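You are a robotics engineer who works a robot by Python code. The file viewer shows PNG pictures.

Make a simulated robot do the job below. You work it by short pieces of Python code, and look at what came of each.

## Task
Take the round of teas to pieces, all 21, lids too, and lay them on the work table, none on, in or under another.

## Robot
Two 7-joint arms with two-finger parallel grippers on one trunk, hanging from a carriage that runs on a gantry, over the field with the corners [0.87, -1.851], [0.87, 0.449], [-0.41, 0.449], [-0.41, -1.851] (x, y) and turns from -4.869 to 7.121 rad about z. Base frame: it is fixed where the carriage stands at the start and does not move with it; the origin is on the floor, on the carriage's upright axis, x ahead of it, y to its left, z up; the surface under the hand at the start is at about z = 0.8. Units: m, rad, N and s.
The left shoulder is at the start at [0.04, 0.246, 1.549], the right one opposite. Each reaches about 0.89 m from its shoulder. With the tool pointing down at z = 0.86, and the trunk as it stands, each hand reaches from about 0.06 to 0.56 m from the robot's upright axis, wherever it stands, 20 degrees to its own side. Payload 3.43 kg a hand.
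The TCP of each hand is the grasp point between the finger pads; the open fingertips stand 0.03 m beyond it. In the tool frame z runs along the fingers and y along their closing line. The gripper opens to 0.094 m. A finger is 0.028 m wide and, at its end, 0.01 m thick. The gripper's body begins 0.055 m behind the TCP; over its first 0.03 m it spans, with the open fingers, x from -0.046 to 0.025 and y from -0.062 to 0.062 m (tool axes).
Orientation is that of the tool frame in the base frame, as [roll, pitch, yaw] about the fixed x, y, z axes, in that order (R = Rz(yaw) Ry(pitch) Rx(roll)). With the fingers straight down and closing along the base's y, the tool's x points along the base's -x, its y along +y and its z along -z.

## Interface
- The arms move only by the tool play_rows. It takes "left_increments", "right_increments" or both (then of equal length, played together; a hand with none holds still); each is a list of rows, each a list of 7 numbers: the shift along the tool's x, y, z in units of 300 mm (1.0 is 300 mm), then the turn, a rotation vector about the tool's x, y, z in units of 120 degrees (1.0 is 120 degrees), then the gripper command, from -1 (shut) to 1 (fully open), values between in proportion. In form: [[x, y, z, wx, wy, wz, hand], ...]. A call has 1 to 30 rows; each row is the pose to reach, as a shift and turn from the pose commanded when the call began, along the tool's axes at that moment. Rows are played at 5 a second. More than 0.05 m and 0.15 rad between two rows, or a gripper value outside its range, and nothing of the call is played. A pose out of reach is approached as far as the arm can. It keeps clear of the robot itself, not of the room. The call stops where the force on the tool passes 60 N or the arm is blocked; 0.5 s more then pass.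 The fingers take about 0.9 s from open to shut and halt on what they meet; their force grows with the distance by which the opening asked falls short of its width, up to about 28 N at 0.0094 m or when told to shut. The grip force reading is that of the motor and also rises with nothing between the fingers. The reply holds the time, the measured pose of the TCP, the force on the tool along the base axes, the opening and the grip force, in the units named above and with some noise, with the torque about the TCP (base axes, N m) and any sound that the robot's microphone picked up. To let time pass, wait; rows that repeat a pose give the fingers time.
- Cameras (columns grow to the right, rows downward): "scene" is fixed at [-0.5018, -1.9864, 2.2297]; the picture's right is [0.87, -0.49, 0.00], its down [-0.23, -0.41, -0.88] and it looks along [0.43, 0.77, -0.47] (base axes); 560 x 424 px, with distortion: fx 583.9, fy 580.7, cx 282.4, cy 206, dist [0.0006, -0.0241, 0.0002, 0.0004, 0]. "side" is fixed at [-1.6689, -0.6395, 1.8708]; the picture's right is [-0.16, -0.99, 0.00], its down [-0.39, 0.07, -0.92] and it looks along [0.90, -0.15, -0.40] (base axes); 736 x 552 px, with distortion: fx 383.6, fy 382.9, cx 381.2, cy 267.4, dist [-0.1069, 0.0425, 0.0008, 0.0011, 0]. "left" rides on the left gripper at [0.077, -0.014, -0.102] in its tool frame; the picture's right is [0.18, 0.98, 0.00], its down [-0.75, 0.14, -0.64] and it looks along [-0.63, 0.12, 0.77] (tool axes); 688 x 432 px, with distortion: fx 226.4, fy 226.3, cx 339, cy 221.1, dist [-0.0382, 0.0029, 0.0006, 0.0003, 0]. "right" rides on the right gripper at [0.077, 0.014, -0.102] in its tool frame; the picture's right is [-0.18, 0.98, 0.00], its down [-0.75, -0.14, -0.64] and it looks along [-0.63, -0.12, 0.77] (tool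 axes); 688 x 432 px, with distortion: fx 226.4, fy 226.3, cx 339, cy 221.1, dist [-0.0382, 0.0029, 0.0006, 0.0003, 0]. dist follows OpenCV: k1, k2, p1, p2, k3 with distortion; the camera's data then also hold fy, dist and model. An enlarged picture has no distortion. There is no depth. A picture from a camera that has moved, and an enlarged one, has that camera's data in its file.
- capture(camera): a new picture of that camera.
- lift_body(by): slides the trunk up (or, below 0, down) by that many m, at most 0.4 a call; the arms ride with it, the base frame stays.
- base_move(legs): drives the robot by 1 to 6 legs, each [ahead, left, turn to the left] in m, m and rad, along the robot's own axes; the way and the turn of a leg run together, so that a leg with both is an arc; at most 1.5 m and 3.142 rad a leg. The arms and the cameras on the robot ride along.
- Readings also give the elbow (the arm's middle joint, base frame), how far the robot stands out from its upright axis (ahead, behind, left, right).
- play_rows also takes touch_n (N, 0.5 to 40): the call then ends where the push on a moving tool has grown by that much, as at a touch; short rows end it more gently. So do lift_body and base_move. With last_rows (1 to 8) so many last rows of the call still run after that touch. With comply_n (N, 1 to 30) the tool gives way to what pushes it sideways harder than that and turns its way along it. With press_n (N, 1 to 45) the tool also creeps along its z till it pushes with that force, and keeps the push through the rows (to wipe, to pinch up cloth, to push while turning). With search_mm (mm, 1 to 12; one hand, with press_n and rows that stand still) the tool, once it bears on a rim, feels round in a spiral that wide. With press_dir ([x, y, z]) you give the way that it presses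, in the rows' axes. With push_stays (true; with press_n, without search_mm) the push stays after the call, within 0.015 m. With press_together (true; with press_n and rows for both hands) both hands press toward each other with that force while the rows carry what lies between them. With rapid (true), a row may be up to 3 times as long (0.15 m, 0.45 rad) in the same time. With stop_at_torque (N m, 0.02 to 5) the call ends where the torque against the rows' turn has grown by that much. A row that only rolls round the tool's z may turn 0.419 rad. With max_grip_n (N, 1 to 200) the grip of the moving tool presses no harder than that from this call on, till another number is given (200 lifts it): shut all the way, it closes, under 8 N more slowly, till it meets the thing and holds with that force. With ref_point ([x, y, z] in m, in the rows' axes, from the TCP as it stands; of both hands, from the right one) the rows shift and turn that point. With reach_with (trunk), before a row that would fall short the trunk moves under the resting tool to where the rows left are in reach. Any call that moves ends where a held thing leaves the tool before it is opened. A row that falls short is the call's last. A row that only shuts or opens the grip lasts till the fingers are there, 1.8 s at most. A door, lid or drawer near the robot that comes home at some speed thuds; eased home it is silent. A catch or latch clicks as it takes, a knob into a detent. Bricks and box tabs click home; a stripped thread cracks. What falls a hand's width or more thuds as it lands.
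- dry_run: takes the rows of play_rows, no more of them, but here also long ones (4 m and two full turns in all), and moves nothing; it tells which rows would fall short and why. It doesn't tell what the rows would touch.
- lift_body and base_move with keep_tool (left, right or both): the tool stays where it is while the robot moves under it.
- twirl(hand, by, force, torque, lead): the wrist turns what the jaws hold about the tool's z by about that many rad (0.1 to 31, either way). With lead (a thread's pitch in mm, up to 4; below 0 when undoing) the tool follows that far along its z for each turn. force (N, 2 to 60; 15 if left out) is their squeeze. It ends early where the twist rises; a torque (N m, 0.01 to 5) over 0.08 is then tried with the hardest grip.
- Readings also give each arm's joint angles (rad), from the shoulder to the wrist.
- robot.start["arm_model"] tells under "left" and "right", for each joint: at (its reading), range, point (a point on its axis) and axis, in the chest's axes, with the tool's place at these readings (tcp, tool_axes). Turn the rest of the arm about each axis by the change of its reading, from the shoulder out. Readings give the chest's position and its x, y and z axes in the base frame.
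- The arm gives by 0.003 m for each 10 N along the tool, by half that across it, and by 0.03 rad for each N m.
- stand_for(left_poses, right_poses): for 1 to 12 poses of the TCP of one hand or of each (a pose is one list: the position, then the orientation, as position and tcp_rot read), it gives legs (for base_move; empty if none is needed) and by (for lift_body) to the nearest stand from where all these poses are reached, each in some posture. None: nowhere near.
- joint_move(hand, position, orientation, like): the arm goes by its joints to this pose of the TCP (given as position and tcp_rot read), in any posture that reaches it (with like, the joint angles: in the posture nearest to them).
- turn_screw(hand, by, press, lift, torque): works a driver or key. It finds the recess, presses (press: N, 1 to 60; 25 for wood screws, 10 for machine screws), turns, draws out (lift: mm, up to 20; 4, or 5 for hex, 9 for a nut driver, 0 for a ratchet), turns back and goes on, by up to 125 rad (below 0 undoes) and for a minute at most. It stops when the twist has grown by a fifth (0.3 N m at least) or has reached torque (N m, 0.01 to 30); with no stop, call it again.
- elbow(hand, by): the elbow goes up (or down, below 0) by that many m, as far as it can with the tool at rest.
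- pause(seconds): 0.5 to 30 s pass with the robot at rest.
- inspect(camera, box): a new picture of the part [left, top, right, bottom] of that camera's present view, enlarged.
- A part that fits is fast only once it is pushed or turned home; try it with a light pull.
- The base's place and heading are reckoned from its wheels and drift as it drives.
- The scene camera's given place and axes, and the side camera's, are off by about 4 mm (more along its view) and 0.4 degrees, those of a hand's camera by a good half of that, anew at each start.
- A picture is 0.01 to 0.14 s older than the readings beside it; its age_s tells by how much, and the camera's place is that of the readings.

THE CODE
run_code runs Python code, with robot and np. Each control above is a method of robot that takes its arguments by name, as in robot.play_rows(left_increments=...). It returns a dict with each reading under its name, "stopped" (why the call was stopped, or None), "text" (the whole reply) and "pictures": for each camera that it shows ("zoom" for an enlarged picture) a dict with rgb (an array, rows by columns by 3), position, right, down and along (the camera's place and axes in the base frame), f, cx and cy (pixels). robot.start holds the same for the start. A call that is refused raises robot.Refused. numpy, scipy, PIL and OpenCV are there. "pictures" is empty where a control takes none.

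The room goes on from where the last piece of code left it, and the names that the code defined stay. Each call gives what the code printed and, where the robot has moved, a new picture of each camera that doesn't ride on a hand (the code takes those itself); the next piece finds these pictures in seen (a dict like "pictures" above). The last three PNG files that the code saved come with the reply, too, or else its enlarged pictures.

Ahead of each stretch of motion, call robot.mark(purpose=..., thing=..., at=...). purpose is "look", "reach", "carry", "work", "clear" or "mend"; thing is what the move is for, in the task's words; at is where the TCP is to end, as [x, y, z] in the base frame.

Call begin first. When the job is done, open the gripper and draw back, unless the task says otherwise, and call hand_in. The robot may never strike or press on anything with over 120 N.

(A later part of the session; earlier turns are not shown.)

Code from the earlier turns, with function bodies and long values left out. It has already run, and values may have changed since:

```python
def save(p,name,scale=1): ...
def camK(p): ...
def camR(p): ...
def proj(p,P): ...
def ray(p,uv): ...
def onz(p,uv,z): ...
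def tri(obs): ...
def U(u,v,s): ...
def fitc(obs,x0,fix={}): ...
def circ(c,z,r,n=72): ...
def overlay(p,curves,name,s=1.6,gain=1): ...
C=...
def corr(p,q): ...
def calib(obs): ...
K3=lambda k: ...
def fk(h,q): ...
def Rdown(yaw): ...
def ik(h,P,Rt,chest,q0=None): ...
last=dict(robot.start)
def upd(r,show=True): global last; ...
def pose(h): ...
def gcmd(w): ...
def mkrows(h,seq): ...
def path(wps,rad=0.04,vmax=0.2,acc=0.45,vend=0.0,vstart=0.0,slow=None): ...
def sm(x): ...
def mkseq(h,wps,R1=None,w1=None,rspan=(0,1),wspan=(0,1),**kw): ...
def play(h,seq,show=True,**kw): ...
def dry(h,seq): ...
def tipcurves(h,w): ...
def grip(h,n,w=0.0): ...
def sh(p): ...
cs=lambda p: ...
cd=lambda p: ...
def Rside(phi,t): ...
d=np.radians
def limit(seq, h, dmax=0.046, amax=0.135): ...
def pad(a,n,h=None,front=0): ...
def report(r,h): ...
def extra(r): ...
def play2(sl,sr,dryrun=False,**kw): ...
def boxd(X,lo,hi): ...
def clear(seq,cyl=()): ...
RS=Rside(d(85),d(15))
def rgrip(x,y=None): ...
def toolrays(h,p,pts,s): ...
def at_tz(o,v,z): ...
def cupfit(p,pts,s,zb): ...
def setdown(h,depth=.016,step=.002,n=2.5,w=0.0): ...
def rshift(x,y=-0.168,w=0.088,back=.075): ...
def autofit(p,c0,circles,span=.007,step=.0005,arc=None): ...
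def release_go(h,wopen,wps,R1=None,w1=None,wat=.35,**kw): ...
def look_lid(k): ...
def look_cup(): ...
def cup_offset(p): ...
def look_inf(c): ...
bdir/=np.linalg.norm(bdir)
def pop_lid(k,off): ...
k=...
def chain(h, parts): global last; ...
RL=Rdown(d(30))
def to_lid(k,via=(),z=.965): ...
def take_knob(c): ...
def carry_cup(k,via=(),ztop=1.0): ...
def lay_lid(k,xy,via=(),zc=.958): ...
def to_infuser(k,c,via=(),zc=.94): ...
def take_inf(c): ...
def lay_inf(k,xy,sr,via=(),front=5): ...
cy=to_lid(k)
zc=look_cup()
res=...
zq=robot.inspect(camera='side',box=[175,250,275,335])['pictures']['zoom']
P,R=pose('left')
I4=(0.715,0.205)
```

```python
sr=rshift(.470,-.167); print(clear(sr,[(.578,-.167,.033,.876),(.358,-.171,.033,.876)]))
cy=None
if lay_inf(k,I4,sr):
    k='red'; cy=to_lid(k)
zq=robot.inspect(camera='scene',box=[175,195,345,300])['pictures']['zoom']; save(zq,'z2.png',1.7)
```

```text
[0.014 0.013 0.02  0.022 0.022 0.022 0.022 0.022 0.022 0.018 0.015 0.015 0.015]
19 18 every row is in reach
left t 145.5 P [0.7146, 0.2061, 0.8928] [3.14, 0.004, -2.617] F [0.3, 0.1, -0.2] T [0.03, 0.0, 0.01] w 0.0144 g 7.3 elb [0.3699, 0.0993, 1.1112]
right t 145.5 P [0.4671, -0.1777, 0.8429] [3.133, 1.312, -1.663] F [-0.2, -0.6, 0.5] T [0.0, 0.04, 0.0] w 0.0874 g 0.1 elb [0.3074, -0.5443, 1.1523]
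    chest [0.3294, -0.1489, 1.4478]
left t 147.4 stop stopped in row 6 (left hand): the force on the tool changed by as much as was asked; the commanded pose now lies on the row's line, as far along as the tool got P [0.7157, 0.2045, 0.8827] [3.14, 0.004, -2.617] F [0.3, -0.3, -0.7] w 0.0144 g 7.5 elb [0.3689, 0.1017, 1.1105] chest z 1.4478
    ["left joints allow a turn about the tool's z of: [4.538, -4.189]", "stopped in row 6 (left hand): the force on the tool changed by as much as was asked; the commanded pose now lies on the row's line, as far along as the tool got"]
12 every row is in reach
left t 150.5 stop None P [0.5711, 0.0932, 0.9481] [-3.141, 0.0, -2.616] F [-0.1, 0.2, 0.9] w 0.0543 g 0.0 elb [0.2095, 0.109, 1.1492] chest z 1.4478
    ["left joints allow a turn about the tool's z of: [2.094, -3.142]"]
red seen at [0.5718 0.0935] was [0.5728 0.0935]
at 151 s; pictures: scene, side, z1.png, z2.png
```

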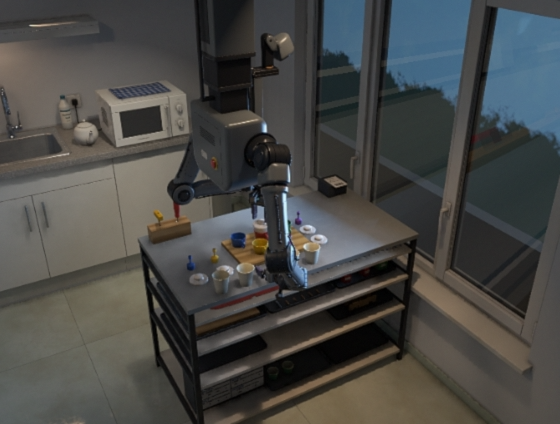

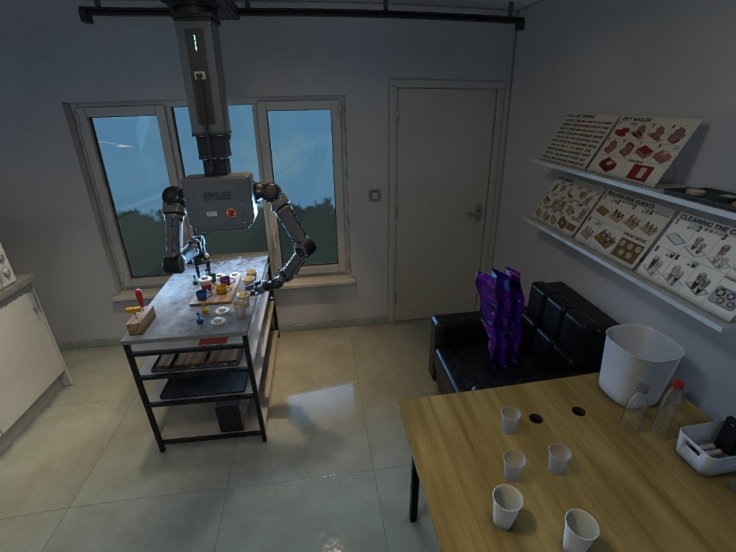

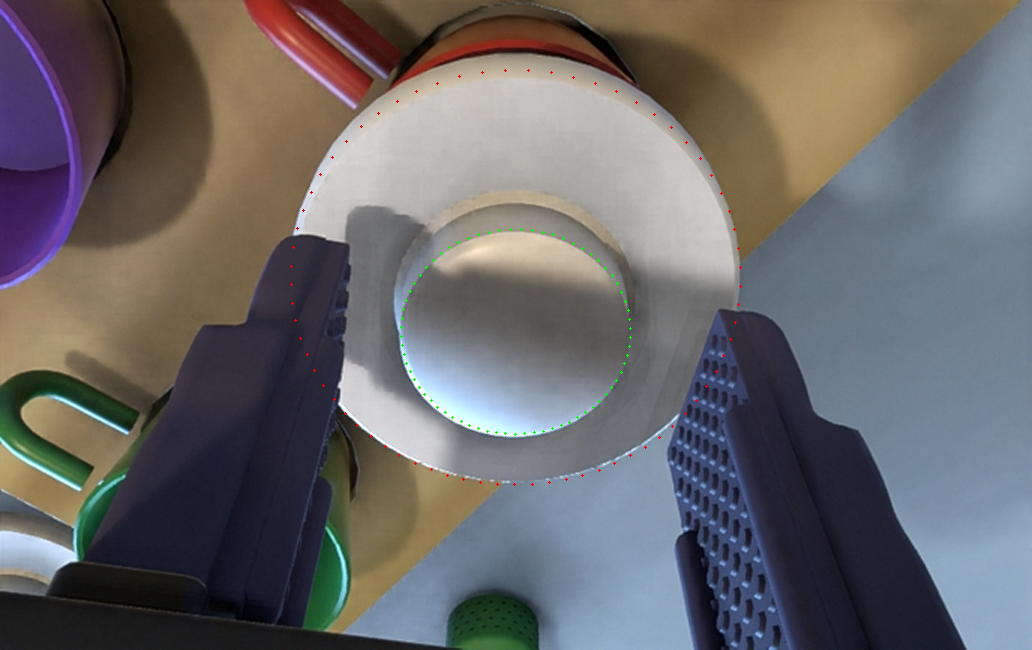

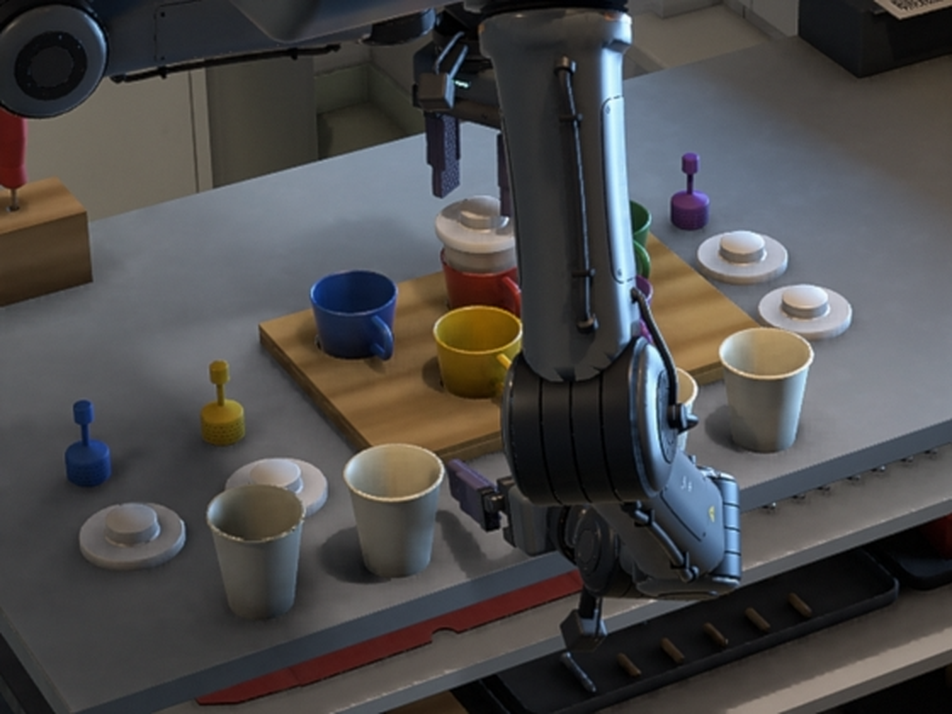

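```python
C[k]=cy
if take_knob(cy): ok=carry_cup(k)
zc=look_cup(); off=cup_offset(zc)
P,R=pose('left')
for L5 in [(0.47,0.215),(0.53,0.215)]:
    s=chain('left',[([(P[0],P[1],.958),(*L5,.95),(*L5,.84)],RL,dict(rad=[.025,.05],vmax=.22,acc=.8)),
                    ([(*L5,.94),(P[0],P[1],.94),(P[0],P[1],.92)],RL,dict(rad=[.045,.02],vmax=.22,acc=.8))])
    print(L5,len(s),dry('left',s[:30]))
```

```text
left t 151.7 stop None P [0.5743, 0.0932, 0.9307] [-3.141, 0.0, -2.616] F [1.0, 0.5, 0.7] w 0.0543 g 0.0 elb [0.2109, 0.1093, 1.1458] chest z 1.4478
    ["left joints allow a turn about the tool's z of: [2.443, -3.142]"]
left t 153.2 stop None P [0.5742, 0.0933, 0.9307] [-3.141, 0.0, -2.616] F [0.3, -0.2, 0.3] w 0.037 g 14.0 elb [0.2109, 0.1093, 1.1458] chest z 1.4478
    ["left joints allow a turn about the tool's z of: [2.443, -3.142]"]
16 every row is in reach
left t 156.7 stop None P [0.4659, -0.1663, 0.9144] [-3.141, 0.0, -2.616] F [0.3, 1.5, 0.3] w 0.037 g 13.9 elb [0.3321, 0.1707, 1.1172] chest z 1.4478
    ["left joints allow a turn about the tool's z of: [5.585, -2.094]"]
left t 157.9 stop stopped in row 4 (left hand): the force on the tool changed by as much as was asked; the commanded pose now lies on the row's line, as far along as the tool got P [0.468, -0.1678, 0.9137] [3.139, 0.0, -2.625] F [0.1, -1.1, 0.5] w 0.037 g 14.2 elb [0.3326, 0.165, 1.116] chest z 1.4477
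    ["left joints allow a turn about the tool's z of: [5.585, -2.094]", "stopped in row 4 (left hand): the force on the tool changed by as much as was asked; the commanded pose now lies on the row's line, as far along as the tool got"]
cup offset 0.0016 dr -0.0005
(0.47, 0.215) 27 left hand would fall short: row 11, 12, 13, 14, 15, 16 (row 11: the arm would meet the robot's body; short by 0.017 m and 0.0 rad; another posture of the arm reaches the last pose; with reach_with the robot looks for a place from which the rows are in reach)
(0.53, 0.215) 27 left hand would fall short: row 12, 13, 14, 15 (row 12: the arm would meet the robot's body; short by 0.02 m and 0.0 rad; another posture of the arm reaches the last pose; with reach_with the robot looks for a place from which the rows are in reach)
at 158 s; pictures: scene, side, z2.png, z3.png
```

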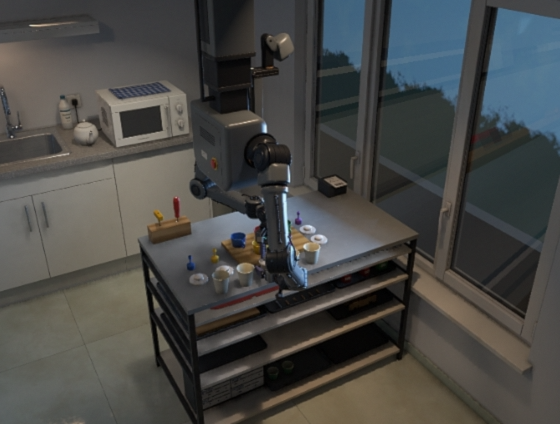

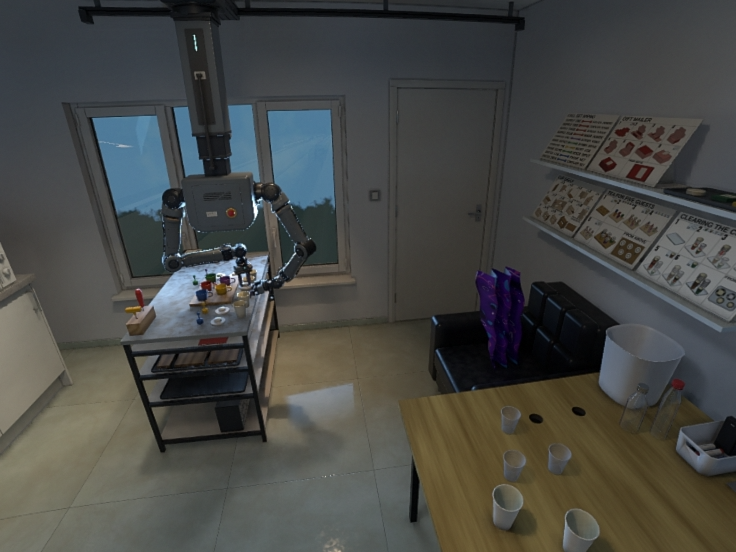

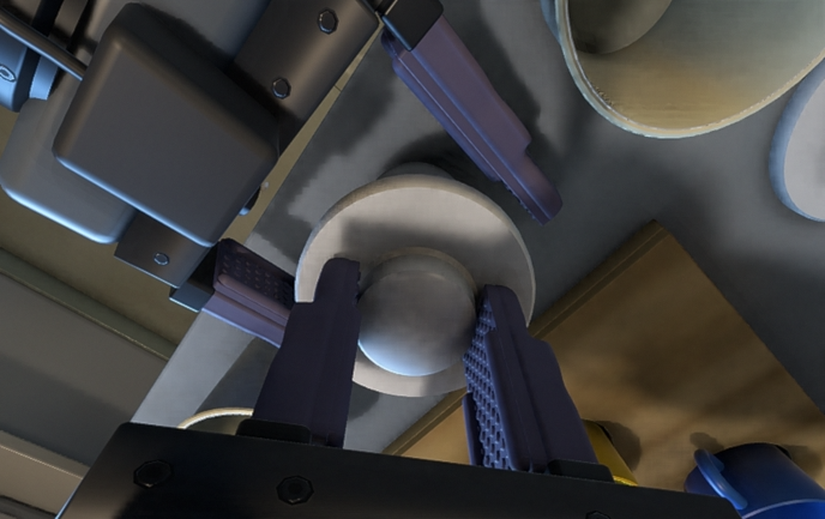

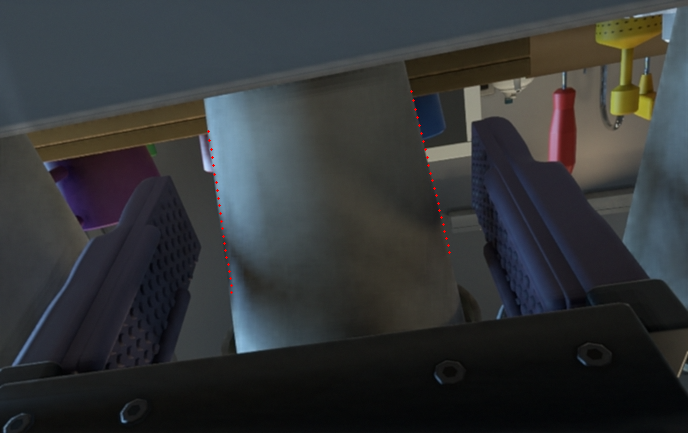

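```python
P,R=pose('left'); print(last['left_joint angles'])
def short(t): return 'ok' if 'every row' in t else t[t.find('row'):t.find('short by')]
for L5 in [(0.58,0.215),(0.62,0.215),(0.65,0.21),(0.315,0.14),(0.89,0.11),(0.81,0.24),(0.79,-0.145)]:
  for yaw in (30,55):
    s=chain('left',[([(P[0],P[1],.958),(*L5,.95),(*L5,.84)],Rdown(d(yaw)),dict(rad=[.025,.05],vmax=.22,acc=.8,rspan=(.15,.8)))])
    print(L5,yaw,len(s),short(dry('left',s[:30])))
```

```text
[-0.15, 0.286, -1.117, 1.941, -0.223, -1.623, 1.878]
(0.58, 0.215) 30 14 ok
(0.58, 0.215) 55 14 ok
(0.62, 0.215) 30 15 ok
(0.62, 0.215) 55 15 ok
(0.65, 0.21) 30 15 ok
(0.65, 0.21) 55 15 ok
(0.315, 0.14) 30 13 ok
(0.315, 0.14) 55 13 ok
(0.89, 0.11) 30 17 ok
(0.89, 0.11) 55 17 ok
(0.81, 0.24) 30 17 ok
(0.81, 0.24) 55 17 ok
(0.79, -0.145) 30 13 ok
(0.79, -0.145) 55 13 ok
at 158 s; pictures: scene, side
```

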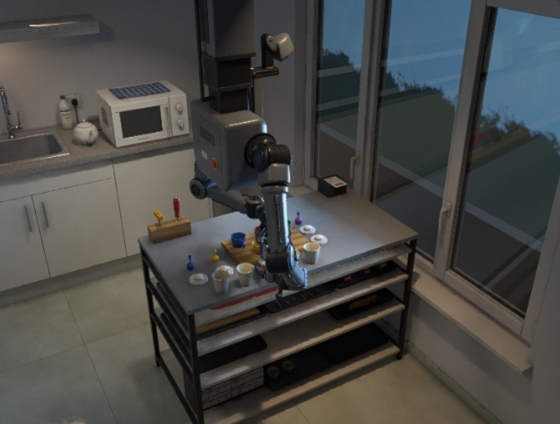

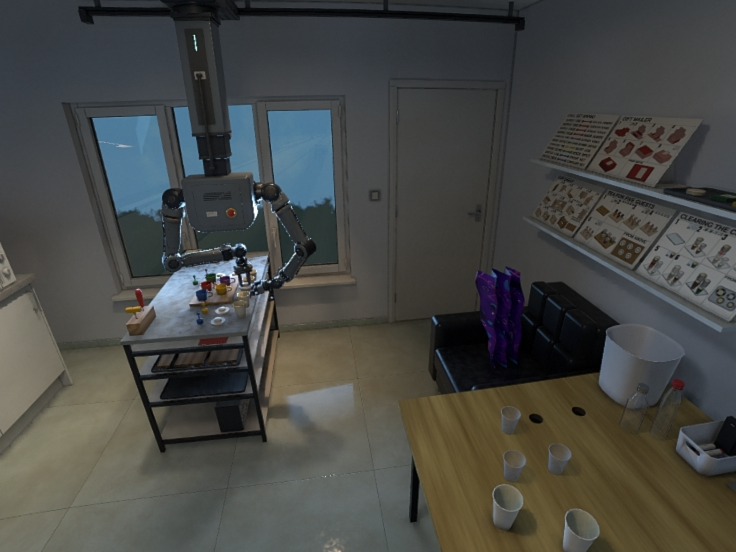

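```python
L5=(0.795,-0.14)
s=chain('left',[([(P[0],P[1],.958),(*L5,.95),(*L5,.84)],RL,dict(rad=[.025,.05],vmax=.22,acc=.8)),
                ([(*L5,.94),(P[0],P[1],.94),(P[0],P[1],.92)],RL,dict(rad=[.045,.02],vmax=.22,acc=.8))])
t=dry('left',s[:30]); print(len(s),t)
res=None
if 'every row' in t and pop_lid(k,0.0017):
    cc0=pose('left')[0][:2].copy()
    if lay_lid(k,L5): res=to_infuser(k,cc0,zc=.945)
zq=robot.inspect(camera='side',box=[175,250,275,335])['pictures']['zoom']; save(zq,'z2.png',1.3)
```

```text
25 every row is in reach
right t 160.2 stop None P [0.467, -0.1787, 0.8432] [3.134, 1.312, -1.663] F [1.0, -0.7, 0.5] w 0.063 g 5.8 elb [0.3104, -0.5501, 1.1506] chest z 1.4478
    ["right joints allow a turn about the tool's z of: [3.665, -3.665]"]
right t 160.7 P [0.4671, -0.1785, 0.8434] [3.134, 1.312, -1.667] F [1.8, 1.4, 0.7] T [0.01, 0.02, -0.03] w 0.0605 g 6.2 elb [0.3096, -0.5478, 1.1509]
left t 161.9 stop None P [0.4685, -0.1668, 0.9201] [3.139, 0.0, -2.623] F [0.4, 0.5, 0.2] w 0.037 g 13.4 elb [0.3313, 0.1638, 1.1185] chest z 1.4478
    ["left joints allow a turn about the tool's z of: [5.585, -2.094]", 'heard: pop']
right t 161.9 P [0.4662, -0.1764, 0.8436] [3.129, 1.312, -1.664] F [0.4, 0.3, 0.8] T [0.01, 0.01, -0.02] w 0.0563 g 6.4 elb [0.3056, -0.5471, 1.1513]
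16 every row is in reach
left t 165.5 P [0.7957, -0.1402, 0.8446] [-3.139, 0.001, -2.615] F [0.5, 0.2, 0.6] T [-0.01, 0.04, 0.0] w 0.037 g 13.6 elb [0.5022, 0.0395, 1.1369]
right t 165.5 P [0.4666, -0.1769, 0.8436] [3.13, 1.311, -1.665] F [0.2, 0.6, 0.6] T [-0.01, 0.06, -0.01] w 0.0755 g 0.0 elb [0.3105, -0.5476, 1.151]
    chest [0.3295, -0.1483, 1.448]
left t 166.7 stop stopped in row 4 (left hand): the force on the tool changed by as much as was asked; the commanded pose now lies on the row's line, as far along as the tool got P [0.7959, -0.1399, 0.8406] [-3.137, 0.001, -2.615] F [-0.2, 0.2, 1.0] w 0.037 g 13.7 elb [0.5022, 0.0395, 1.1369] chest z 1.448
    ["left joints allow a turn about the tool's z of: [6.283, -0.349]", "stopped in row 4 (left hand): the force on the tool changed by as much as was asked; the commanded pose now lies on the row's line, as far along as the tool got"]
17 every row is in reach
left t 170.9 stop None P [0.4664, -0.166, 0.9144] [3.14, -0.002, -2.62] F [0.2, -0.4, -0.3] w 0.0232 g 0.1 elb [0.3324, 0.171, 1.1175] chest z 1.4483
    ["left joints allow a turn about the tool's z of: [5.585, -2.094]"]
cup [ 0.4655 -0.1653] knob [ 0.4655 -0.1658]
at 171 s; pictures: scene, side, z1.png, z2.png
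```

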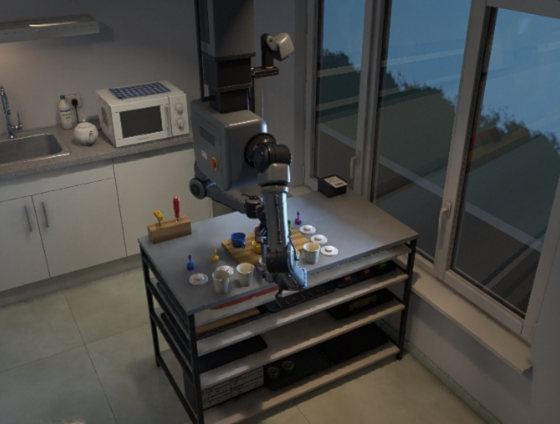

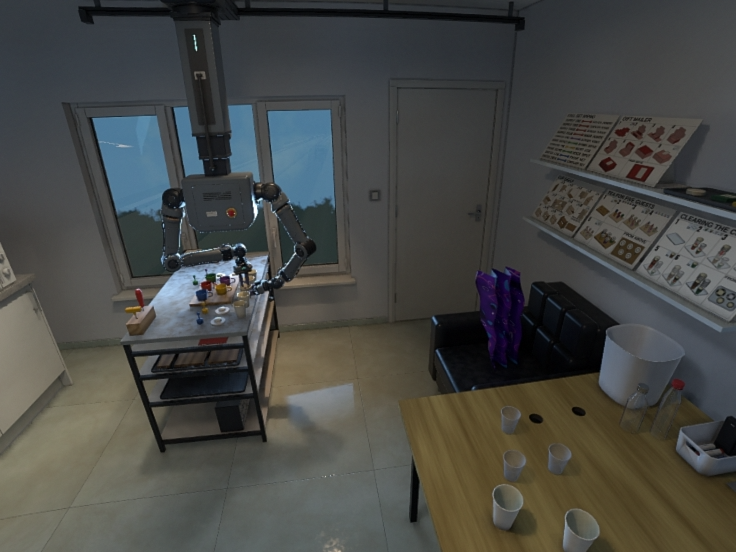

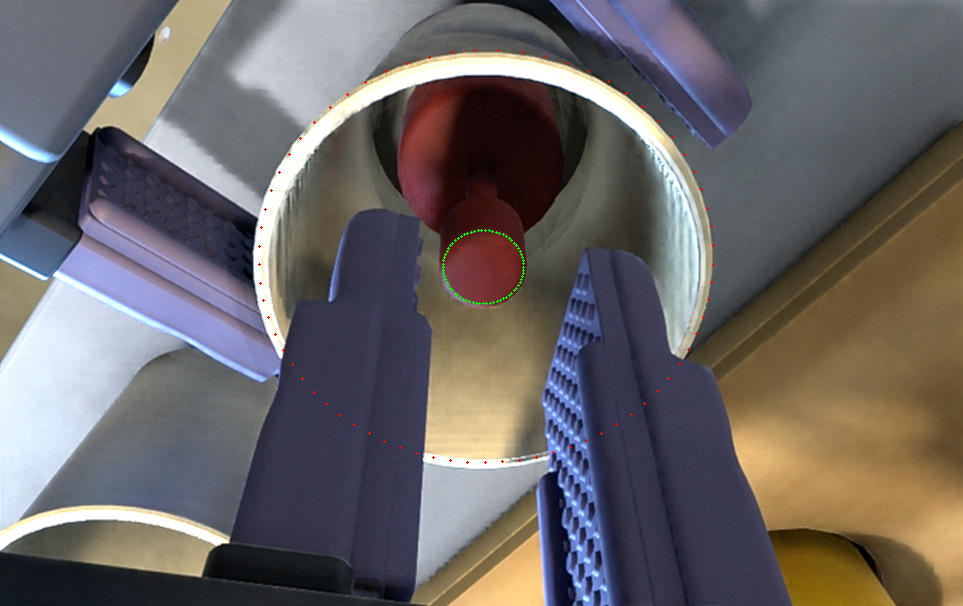

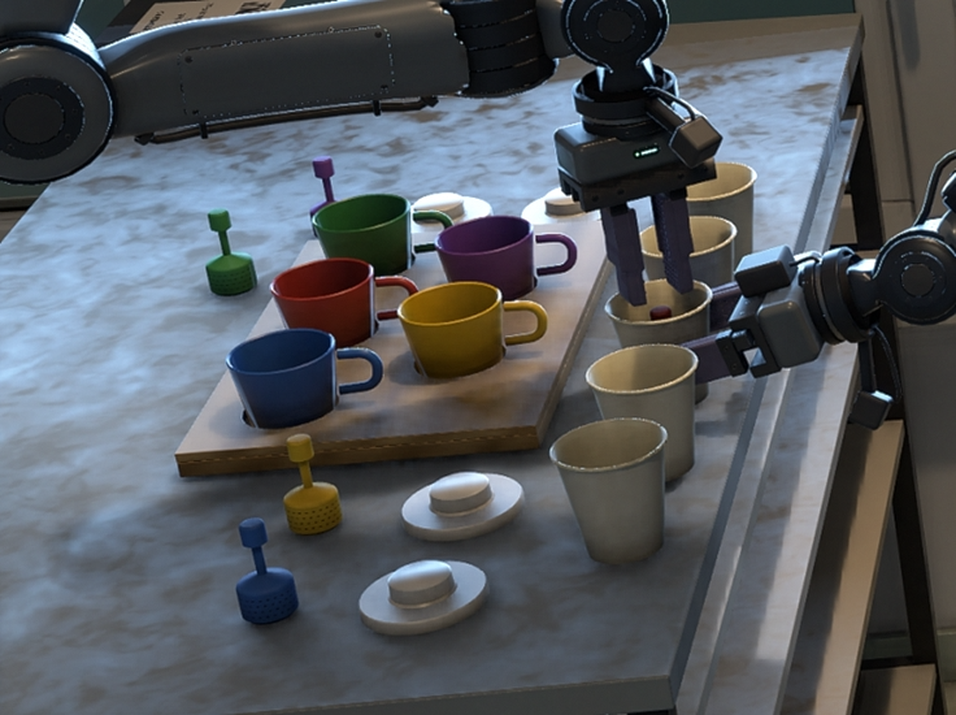

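```python
print(take_inf(res[1]+[.0005,0]))
P,R=pose('left')
I5=(0.635,0.205); RH=Rdown(d(55))
def wp(lst,Rt): return [(np.array(p,float),Rt,0.05) for p in lst]
def hop(a,za,b,zb,z=.95): return [(*a,z),(*b,z),(*b,zb)]
base=[(np.array([P[0],P[1],.99]),RL,0.)]+wp([(*I5,.975),(*I5,.885)],RH)
for name,HP in [('green',(.845,.27)),('green',(.75,.33)),('red',(.655,.33)),('red',(.56,.33)),('blue',(.56,.33)),('blue',(.465,.32)),('blue',(.53,.25)),('blue',(.315,.16)),('yellow',(.56,.33)),('purple',(.75,.33)),('purple',(.89,.0))]:
    s=base+wp(hop(I5,0,C[name],.875,.935)+hop(C[name],0,HP,.865)+hop(HP,0,C['yellow'],.875,.93),RH)
    print(name,HP,short(dry('left',s)))
```

```text
left t 172.5 stop None P [0.4684, -0.1664, 0.8877] [3.14, -0.002, -2.622] F [-0.6, 0.7, -0.1] w 0.0232 g 0.1 elb [0.3381, 0.1682, 1.115] chest z 1.4483
    ["left joints allow a turn about the tool's z of: [5.934, -2.443]"]
left t 173.9 stop None P [0.468, -0.1669, 0.8874] [3.14, -0.002, -2.622] F [0.1, 0.4, 0.4] w 0.0145 g 8.0 elb [0.3381, 0.1682, 1.115] chest z 1.4483
    ["left joints allow a turn about the tool's z of: [5.934, -2.443]"]
True
green (0.845, 0.27) ok
green (0.75, 0.33) ok
red (0.655, 0.33) ok
red (0.56, 0.33) ok
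blue (0.56, 0.33) row 8 (row 8: the arm would meet the robot's body; 
blue (0.465, 0.32) row 8, 9 (row 8: the arm would meet the robot's body; 
blue (0.53, 0.25) row 8, 9 (row 8: the arm would meet the robot's body; 
blue (0.315, 0.16) row 8 (row 8: the arm would meet the robot's body; 
yellow (0.56, 0.33) ok
purple (0.75, 0.33) ok
purple (0.89, 0.0) ok
at 174 s; pictures: scene, side
```

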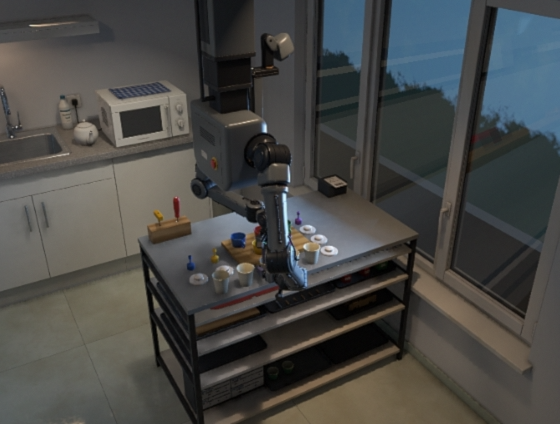

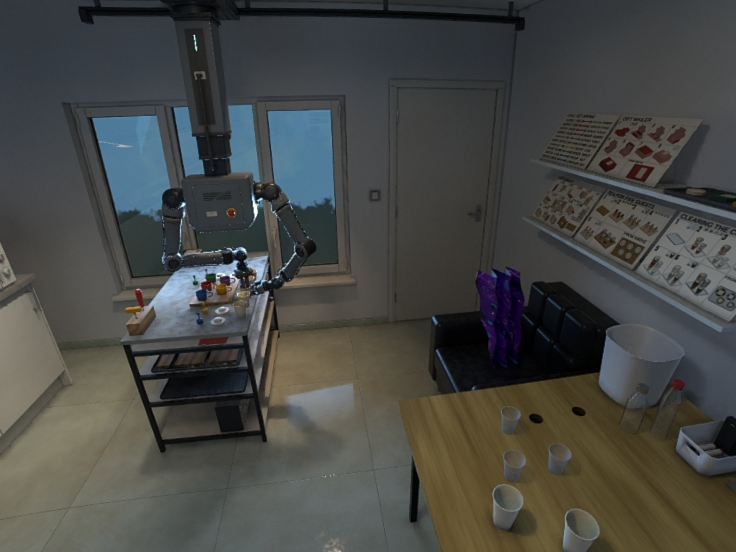

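```python
b=C['blue']
for via,HP in [((.56,.12),(.56,.33)),((.58,.15),(.56,.33)),((.55,.13),(.55,.245)),((.56,.12),(.655,.33))]:
    s=base+wp(hop(I5,0,b,.875,.935)+[(*b,.92),(*via,.925),(*HP,.925),(*HP,.865),(*HP,.95)],RH)
    print(via,HP,short(dry('left',s)))
for name,HP in [('green',(.895,.19)),('green',(.845,.335)),('purple',(.845,.335)),('yellow',(.55,.245))]:
    s=base+wp(hop(I5,0,C[name],.875,.935)+hop(C[name],0,HP,.865)+hop(HP,0,C['yellow'],.875,.93),RH)
    print(name,HP,short(dry('left',s)))
```

```text
(0.56, 0.12) (0.56, 0.33) ok
(0.58, 0.15) (0.56, 0.33) ok
(0.55, 0.13) (0.55, 0.245) row 10 (row 10: the arm would meet the robot's body; 
(0.56, 0.12) (0.655, 0.33) ok
green (0.895, 0.19) ok
green (0.845, 0.335) ok
purple (0.845, 0.335) ok
yellow (0.55, 0.245) row 9 (row 9: the arm would meet the robot's body;
at 174 s; pictures: scene, side
```

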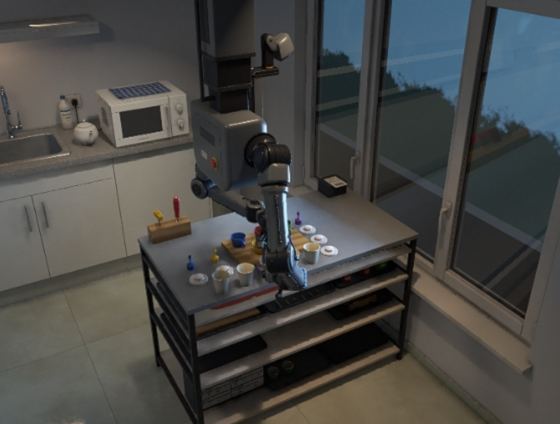

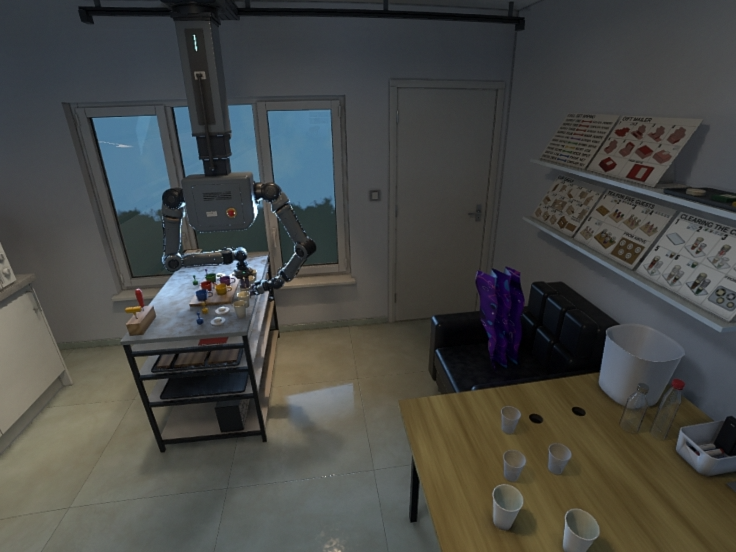

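```python
RL=RH; CAMY=-.0013*RL[:2,1]; I5=(0.643,0.205)
Pr,Rr=pose('right')
sr=[(q,R_,.094) for q,R_,_ in mkseq('right',[Pr-.08*bdir,Pr-.115*bdir+[0,0,.02]],R1=RS,rad=.02,vmax=.11,acc=.3)]
print(clear(sr,[(.578,-.167,.033,.876),(.358,-.171,.033,.876),(.466,-.166,.033,.876)]))
HC=[(.867,.0358)]
def to_holder(k,wopen,z=.93,via=(),wat=.3):
    robot.mark(purpose='reach',thing=f'{k} cup holder',at=[*map(float,C[k]),0.873])
    P,R=pose('left')
    sl=release_go('left',wopen,[(P[0],P[1],z),*via,(*C[k],z),(*C[k],.908)],R1=RL,w1=.094,wat=wat,rad=[.022]+[.05]*len(via)+[.02],vmax=.19,acc=.35)
    t=dry('left',sl); print(len(sl),t)
    if 'every row' not in t: return None
    play('left',sl)
    p=robot.inspect(camera='left',box=[230,70,450,270])['pictures']['zoom']
    c=autofit(p,C[k],HC+[(.867,.0335)],span=.006); print(k,'seen at',c,'was',C[k])
    overlay(p,[circ(c,*HC[0])],'z1.png',1.5,gain=1.5); return c+CAMY
ch=None
if lay_inf(k,I5,sr):
    k='green'; ch=to_holder(k,0.034,z=.935,wat=.4)
zq=robot.inspect(camera='side',box=[170,250,280,335])['pictures']['zoom']; save(zq,'z2.png',1.3)
```

```text
[0.012 0.011 0.018 0.022 0.029 0.043 0.052 0.055]
20 13 every row is in reach
left t 178.4 P [0.6414, 0.2051, 0.8921] [-3.141, 0.003, -2.179] F [0.5, 0.9, 0.5] T [0.02, 0.01, -0.02] w 0.0142 g 7.0 elb [0.3057, 0.0791, 1.1156]
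right t 178.4 P [0.4572, -0.2924, 0.8634] [3.13, 1.313, -1.665] F [0.1, -0.1, -0.3] T [0.0, -0.01, -0.02] w 0.0935 g 0.0 elb [0.3066, -0.6154, 1.1979]
    chest [0.3297, -0.1482, 1.448]
left t 180.1 stop stopped in row 6 (left hand): the force on the tool changed by as much as was asked; the commanded pose now lies on the row's line, as far along as the tool got P [0.641, 0.2057, 0.8844] [-3.141, 0.003, -2.179] F [-0.5, -0.1, 0.3] w 0.0142 g 7.6 elb [0.3061, 0.0768, 1.1127] chest z 1.448
    ["left joints allow a turn about the tool's z of: [4.712, -3.665]", "stopped in row 6 (left hand): the force on the tool changed by as much as was asked; the commanded pose now lies on the row's line, as far along as the tool got"]
10 every row is in reach
left t 182.8 stop None P [0.6934, 0.0935, 0.9076] [3.138, 0.001, -2.178] F [0.9, -0.2, 0.1] w 0.0939 g 0.0 elb [0.3337, 0.1062, 1.1074] chest z 1.448
    ["left joints allow a turn about the tool's z of: [4.887, -2.967]"]
green seen at [0.6921 0.0902] was [0.6921 0.0937]
at 183 s; pictures: scene, side, z1.png, z2.png
```

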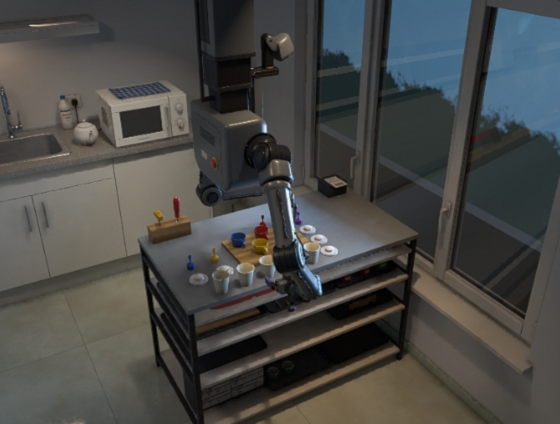

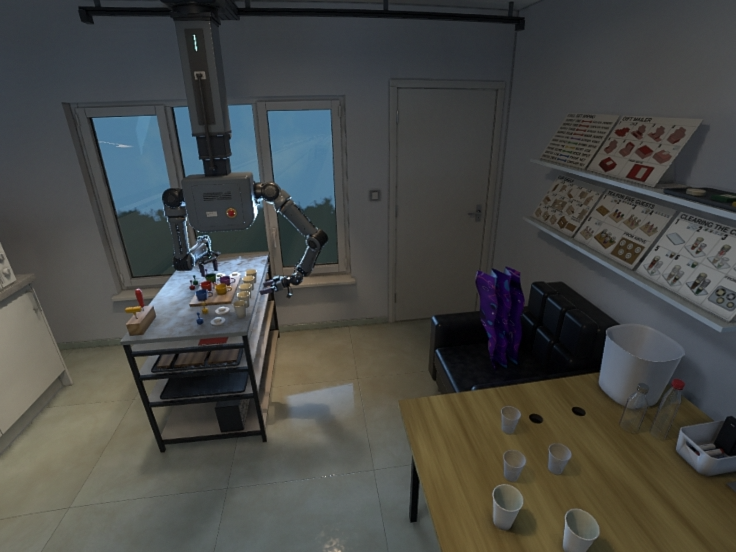

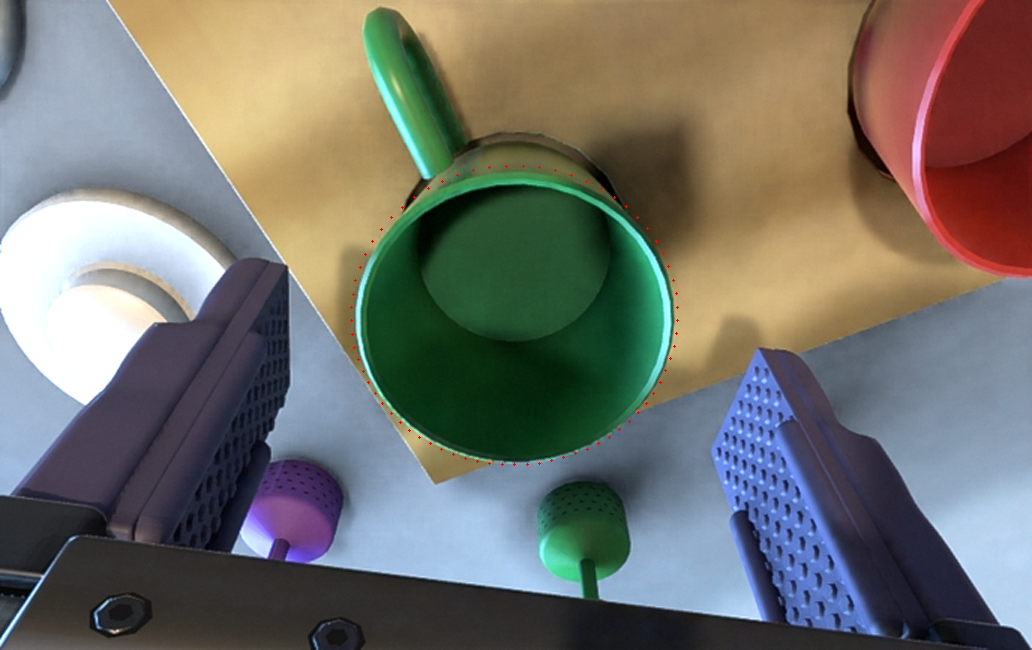

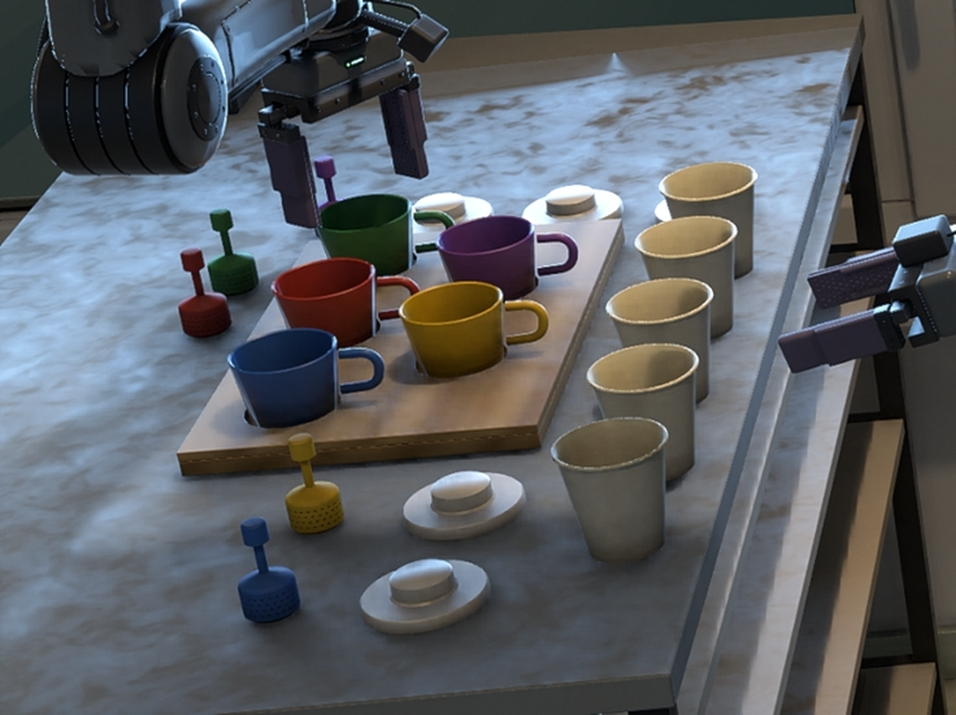

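```python
HOL={}
def take_holder(c):
    sl=mkseq('left',[(*c,.898),(*c,.872)],R1=RL,rad=.006,vmax=.06,acc=.2)
    r=play('left',sl)
    if r['stopped'] or abs(r['left_ft_force'][2])>4: return False
    r=grip('left',10); return 0.062<r['left_gripper_width']<0.076
def lay_holder(k,xy,via=(),zc=.957,zpre=.869):
    HOL[k]=xy
    robot.mark(purpose='carry',thing=f'{k} cup holder',at=[*xy,0.862])
    P,R=pose('left')
    sl=mkseq('left',[(P[0],P[1],zc),*via,(*xy,zc),(*xy,zpre)],R1=RL,rad=[.035]+[.06]*len(via)+[.035],vmax=.19,acc=.3)
    t=dry('left',sl); print(len(sl),t)
    if 'every row' not in t: return False
    r=play('left',sl)
    if r['stopped']: return False
    r=setdown('left',depth=.016); return r['stopped'] is not None
if take_holder(np.array([.6935,.0912])): print(lay_holder(k,(0.895,0.195)))
p=robot.inspect(camera='left',box=[200,60,480,280])['pictures']['zoom']; save(p,'z1.png',1.3)
zq=robot.inspect(camera='side',box=[170,250,240,310])['pictures']['zoom']; save(zq,'z2.png',1.3)
```

```text
left t 184.2 stop None P [0.6922, 0.0911, 0.8724] [-3.139, 0.0, -2.184] F [0.1, 0.2, 0.4] w 0.0939 g 0.0 elb [0.3331, 0.0949, 1.1122] chest z 1.448
    ["left joints allow a turn about the tool's z of: [5.934, -2.443]"]
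left t 186.6 stop None P [0.6921, 0.0911, 0.8723] [-3.139, 0.0, -2.184] F [0.1, 0.3, 0.3] w 0.0698 g 9.2 elb [0.3331, 0.0949, 1.1122] chest z 1.448
    ["left joints allow a turn about the tool's z of: [5.934, -2.443]"]
15 every row is in reach
left t 190.1 stop None P [0.8956, 0.1947, 0.8694] [-3.138, -0.001, -2.181] F [0.0, -0.2, -0.5] w 0.0698 g 8.1 elb [0.5546, 0.1231, 1.1651] chest z 1.448
    ["left joints allow a turn about the tool's z of: [6.283, -4.712]"]
left t 192.1 stop stopped in row 7 (left hand): the force on the tool changed by as much as was asked; the commanded pose now lies on the row's line, as far along as the tool got P [0.8966, 0.196, 0.8579] [-3.139, 0.0, -2.185] F [-0.9, -0.4, -0.1] w 0.0698 g 8.6 elb [0.5625, 0.1253, 1.1716] chest z 1.4479
    ["left joints allow a turn about the tool's z of: [5.061, -3.491]", "stopped in row 7 (left hand): the force on the tool changed by as much as was asked; the commanded pose now lies on the row's line, as far along as the tool got"]
True
at 192 s; pictures: scene, side, z1.png, z2.png
```

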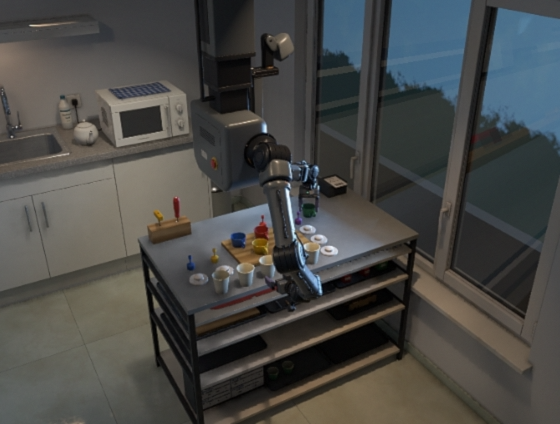

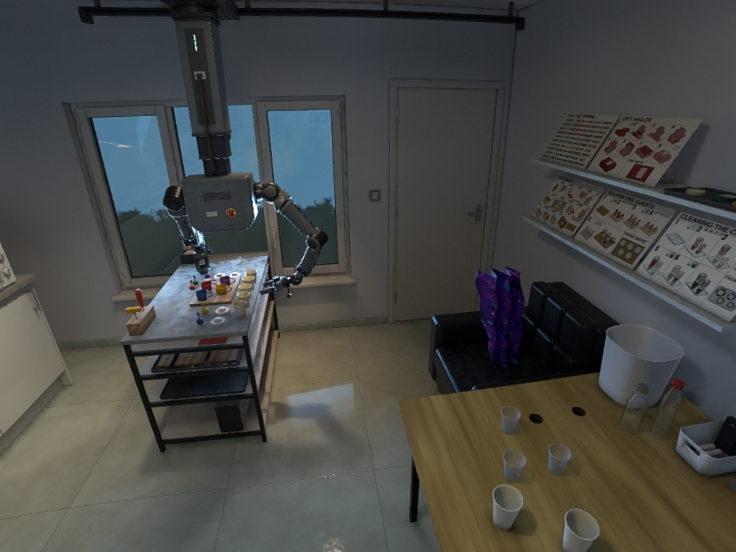

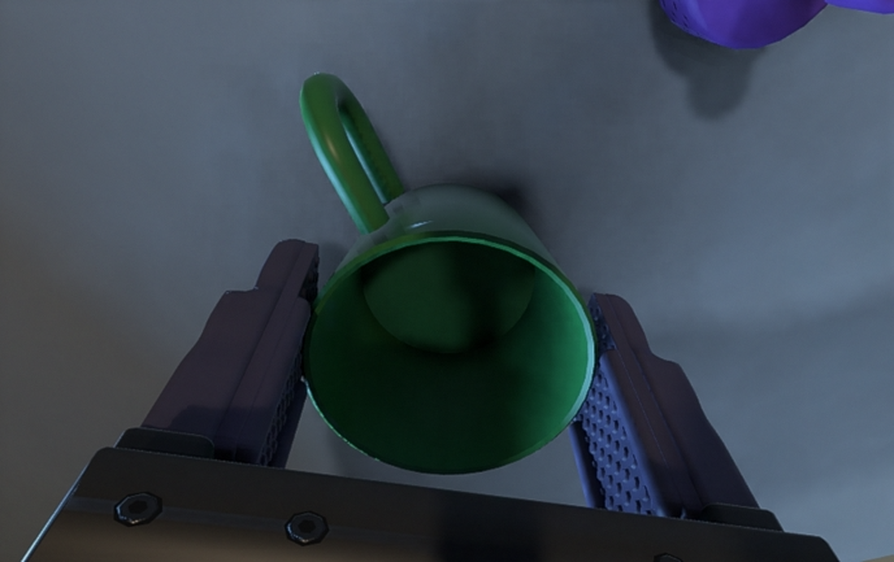

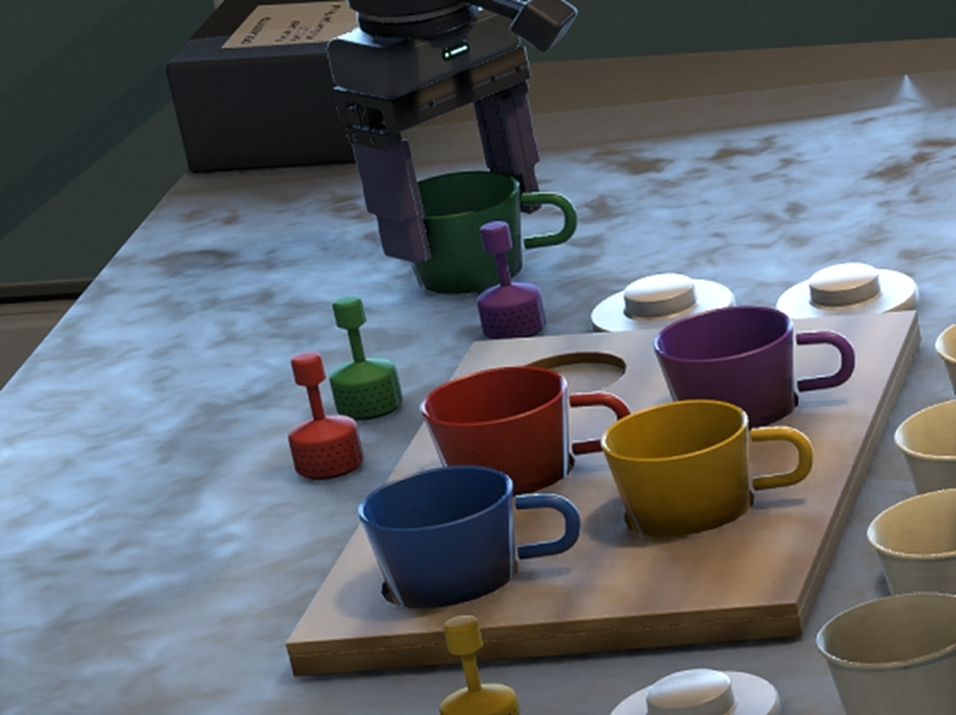

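```python
HC=[(.8645,.0353)]
def to_holder(k,wopen=.094,z=.928,via=(),wat=.3):
    robot.mark(purpose='reach',thing=f'{k} cup holder',at=[*map(float,C[k]),0.873])
    P,R=pose('left')
    sl=release_go('left',wopen,[(P[0],P[1],z),*via,(*C[k],z),(*C[k],.906)],R1=RL,rad=[.025]+[.05]*len(via)+[.02],vmax=.2,acc=.35)
    t=dry('left',sl); print(len(sl),t)
    if 'every row' not in t: return None
    play('left',sl)
    p=robot.inspect(camera='left',box=[230,70,450,270])['pictures']['zoom']
    c=autofit(p,C[k],HC+[(.8645,.0333)],span=.006); print(k,'seen at',c,'was',C[k])
    overlay(p,[circ(c,*HC[0])],'z1.png',1.3,gain=1.5); return c+CAMY
k='red'; ch=to_holder(k)
```

```text
16 every row is in reach
left t 196.0 stop None P [0.5713, 0.0897, 0.9055] [-3.139, -0.001, -2.182] F [-0.5, -0.7, -0.3] w 0.0937 g 0.1 elb [0.2149, 0.1144, 1.1472] chest z 1.448
    ["left joints allow a turn about the tool's z of: [5.061, -2.967]"]
red seen at [0.573  0.0924] was [0.5725 0.0924]
at 196 s; pictures: scene, side, z1.png
```

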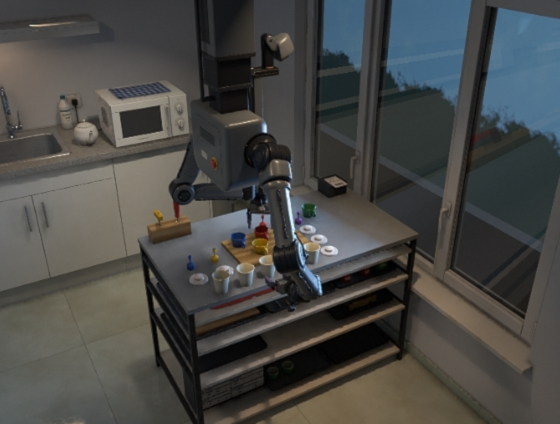

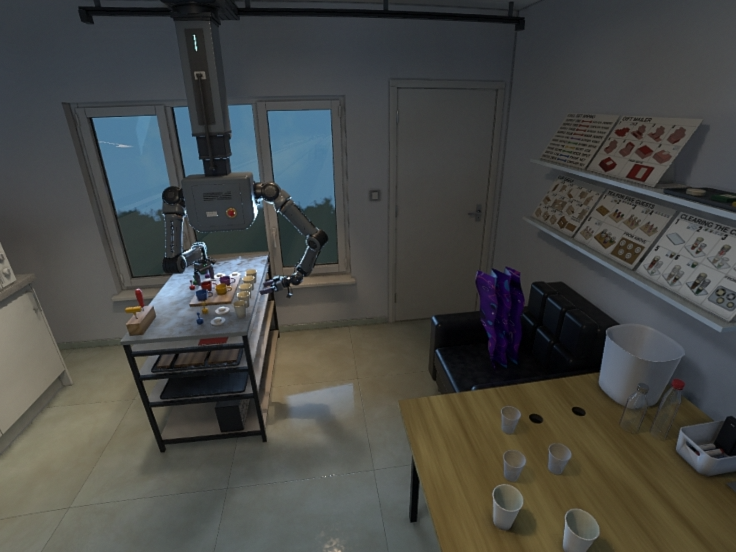

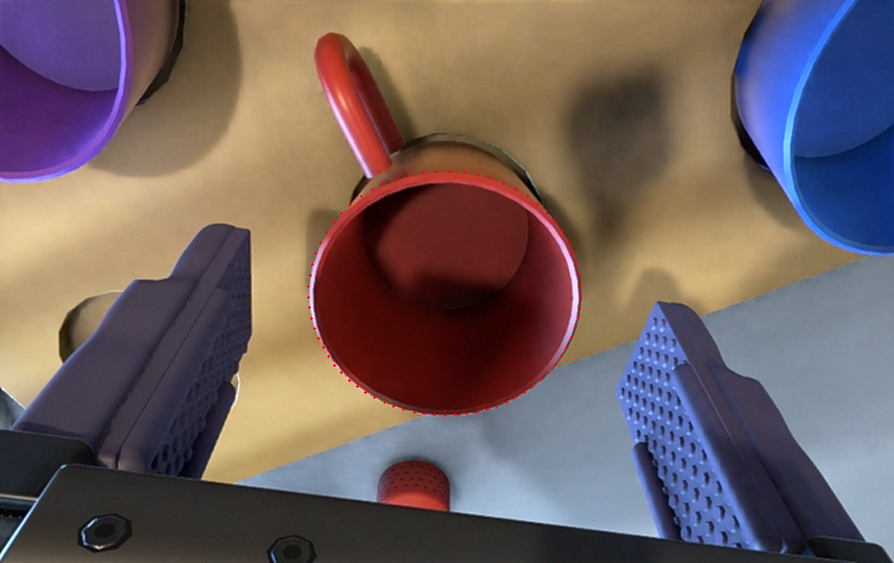

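```python
def do_holder(k,c,xy,nxt=None,via=(),nvia=()):
    if not take_holder(c): print('grip failed'); return None
    if not lay_holder(k,xy,via=via,zc=.953,zpre=.864): print('carry failed'); return None
    if nxt: return to_holder(nxt,via=nvia)
ch=do_holder('red',ch,(0.85,0.33),'purple')
zq=robot.inspect(camera='side',box=[165,250,245,315])['pictures']['zoom']; save(zq,'z2.png',1.2)
```

```text
left t 197.3 stop None P [0.5746, 0.0929, 0.8732] [3.135, -0.003, -2.183] F [0.4, -0.7, 0.2] w 0.0937 g 0.2 elb [0.2264, 0.0969, 1.1388] chest z 1.448
    ["left joints allow a turn about the tool's z of: [6.109, -1.92]"]
left t 199.9 stop None P [0.5747, 0.093, 0.8733] [3.134, -0.002, -2.181] F [0.2, -0.1, 0.0] w 0.0694 g 8.0 elb [0.2264, 0.0969, 1.1388] chest z 1.448
    ["left joints allow a turn about the tool's z of: [6.109, -1.92]"]
18 every row is in reach
left t 203.9 stop None P [0.8489, 0.3319, 0.8654] [-3.14, 0.003, -2.183] F [0.1, -0.3, 0.3] w 0.0694 g 7.9 elb [0.5437, 0.1721, 1.1661] chest z 1.448
    ["left joints allow a turn about the tool's z of: [6.109, -4.887]"]
left t 205.4 stop stopped in row 5 (left hand): the force on the tool changed by as much as was asked; the commanded pose now lies on the row's line, as far along as the tool got P [0.849, 0.3307, 0.8587] [-3.14, 0.003, -2.183] F [-0.6, -0.1, -0.1] w 0.0694 g 9.0 elb [0.5463, 0.1693, 1.1679] chest z 1.4479
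    ["left joints allow a turn about the tool's z of: [6.109, -4.887]", "stopped in row 5 (left hand): the force on the tool changed by as much as was asked; the commanded pose now lies on the row's line, as far along as the tool got"]
17 every row is in reach
left t 209.7 stop None P [0.6342, -0.0113, 0.9069] [-3.141, 0.0, -2.181] F [-0.2, 0.6, 0.2] w 0.0937 g 0.0 elb [0.3164, 0.1381, 1.1165] chest z 1.448
    ["left joints allow a turn about the tool's z of: [5.236, -2.618]"]
purple seen at [ 0.6332 -0.0093] was [ 0.6332 -0.0108]
at 210 s; pictures: scene, side, z1.png, z2.png
```

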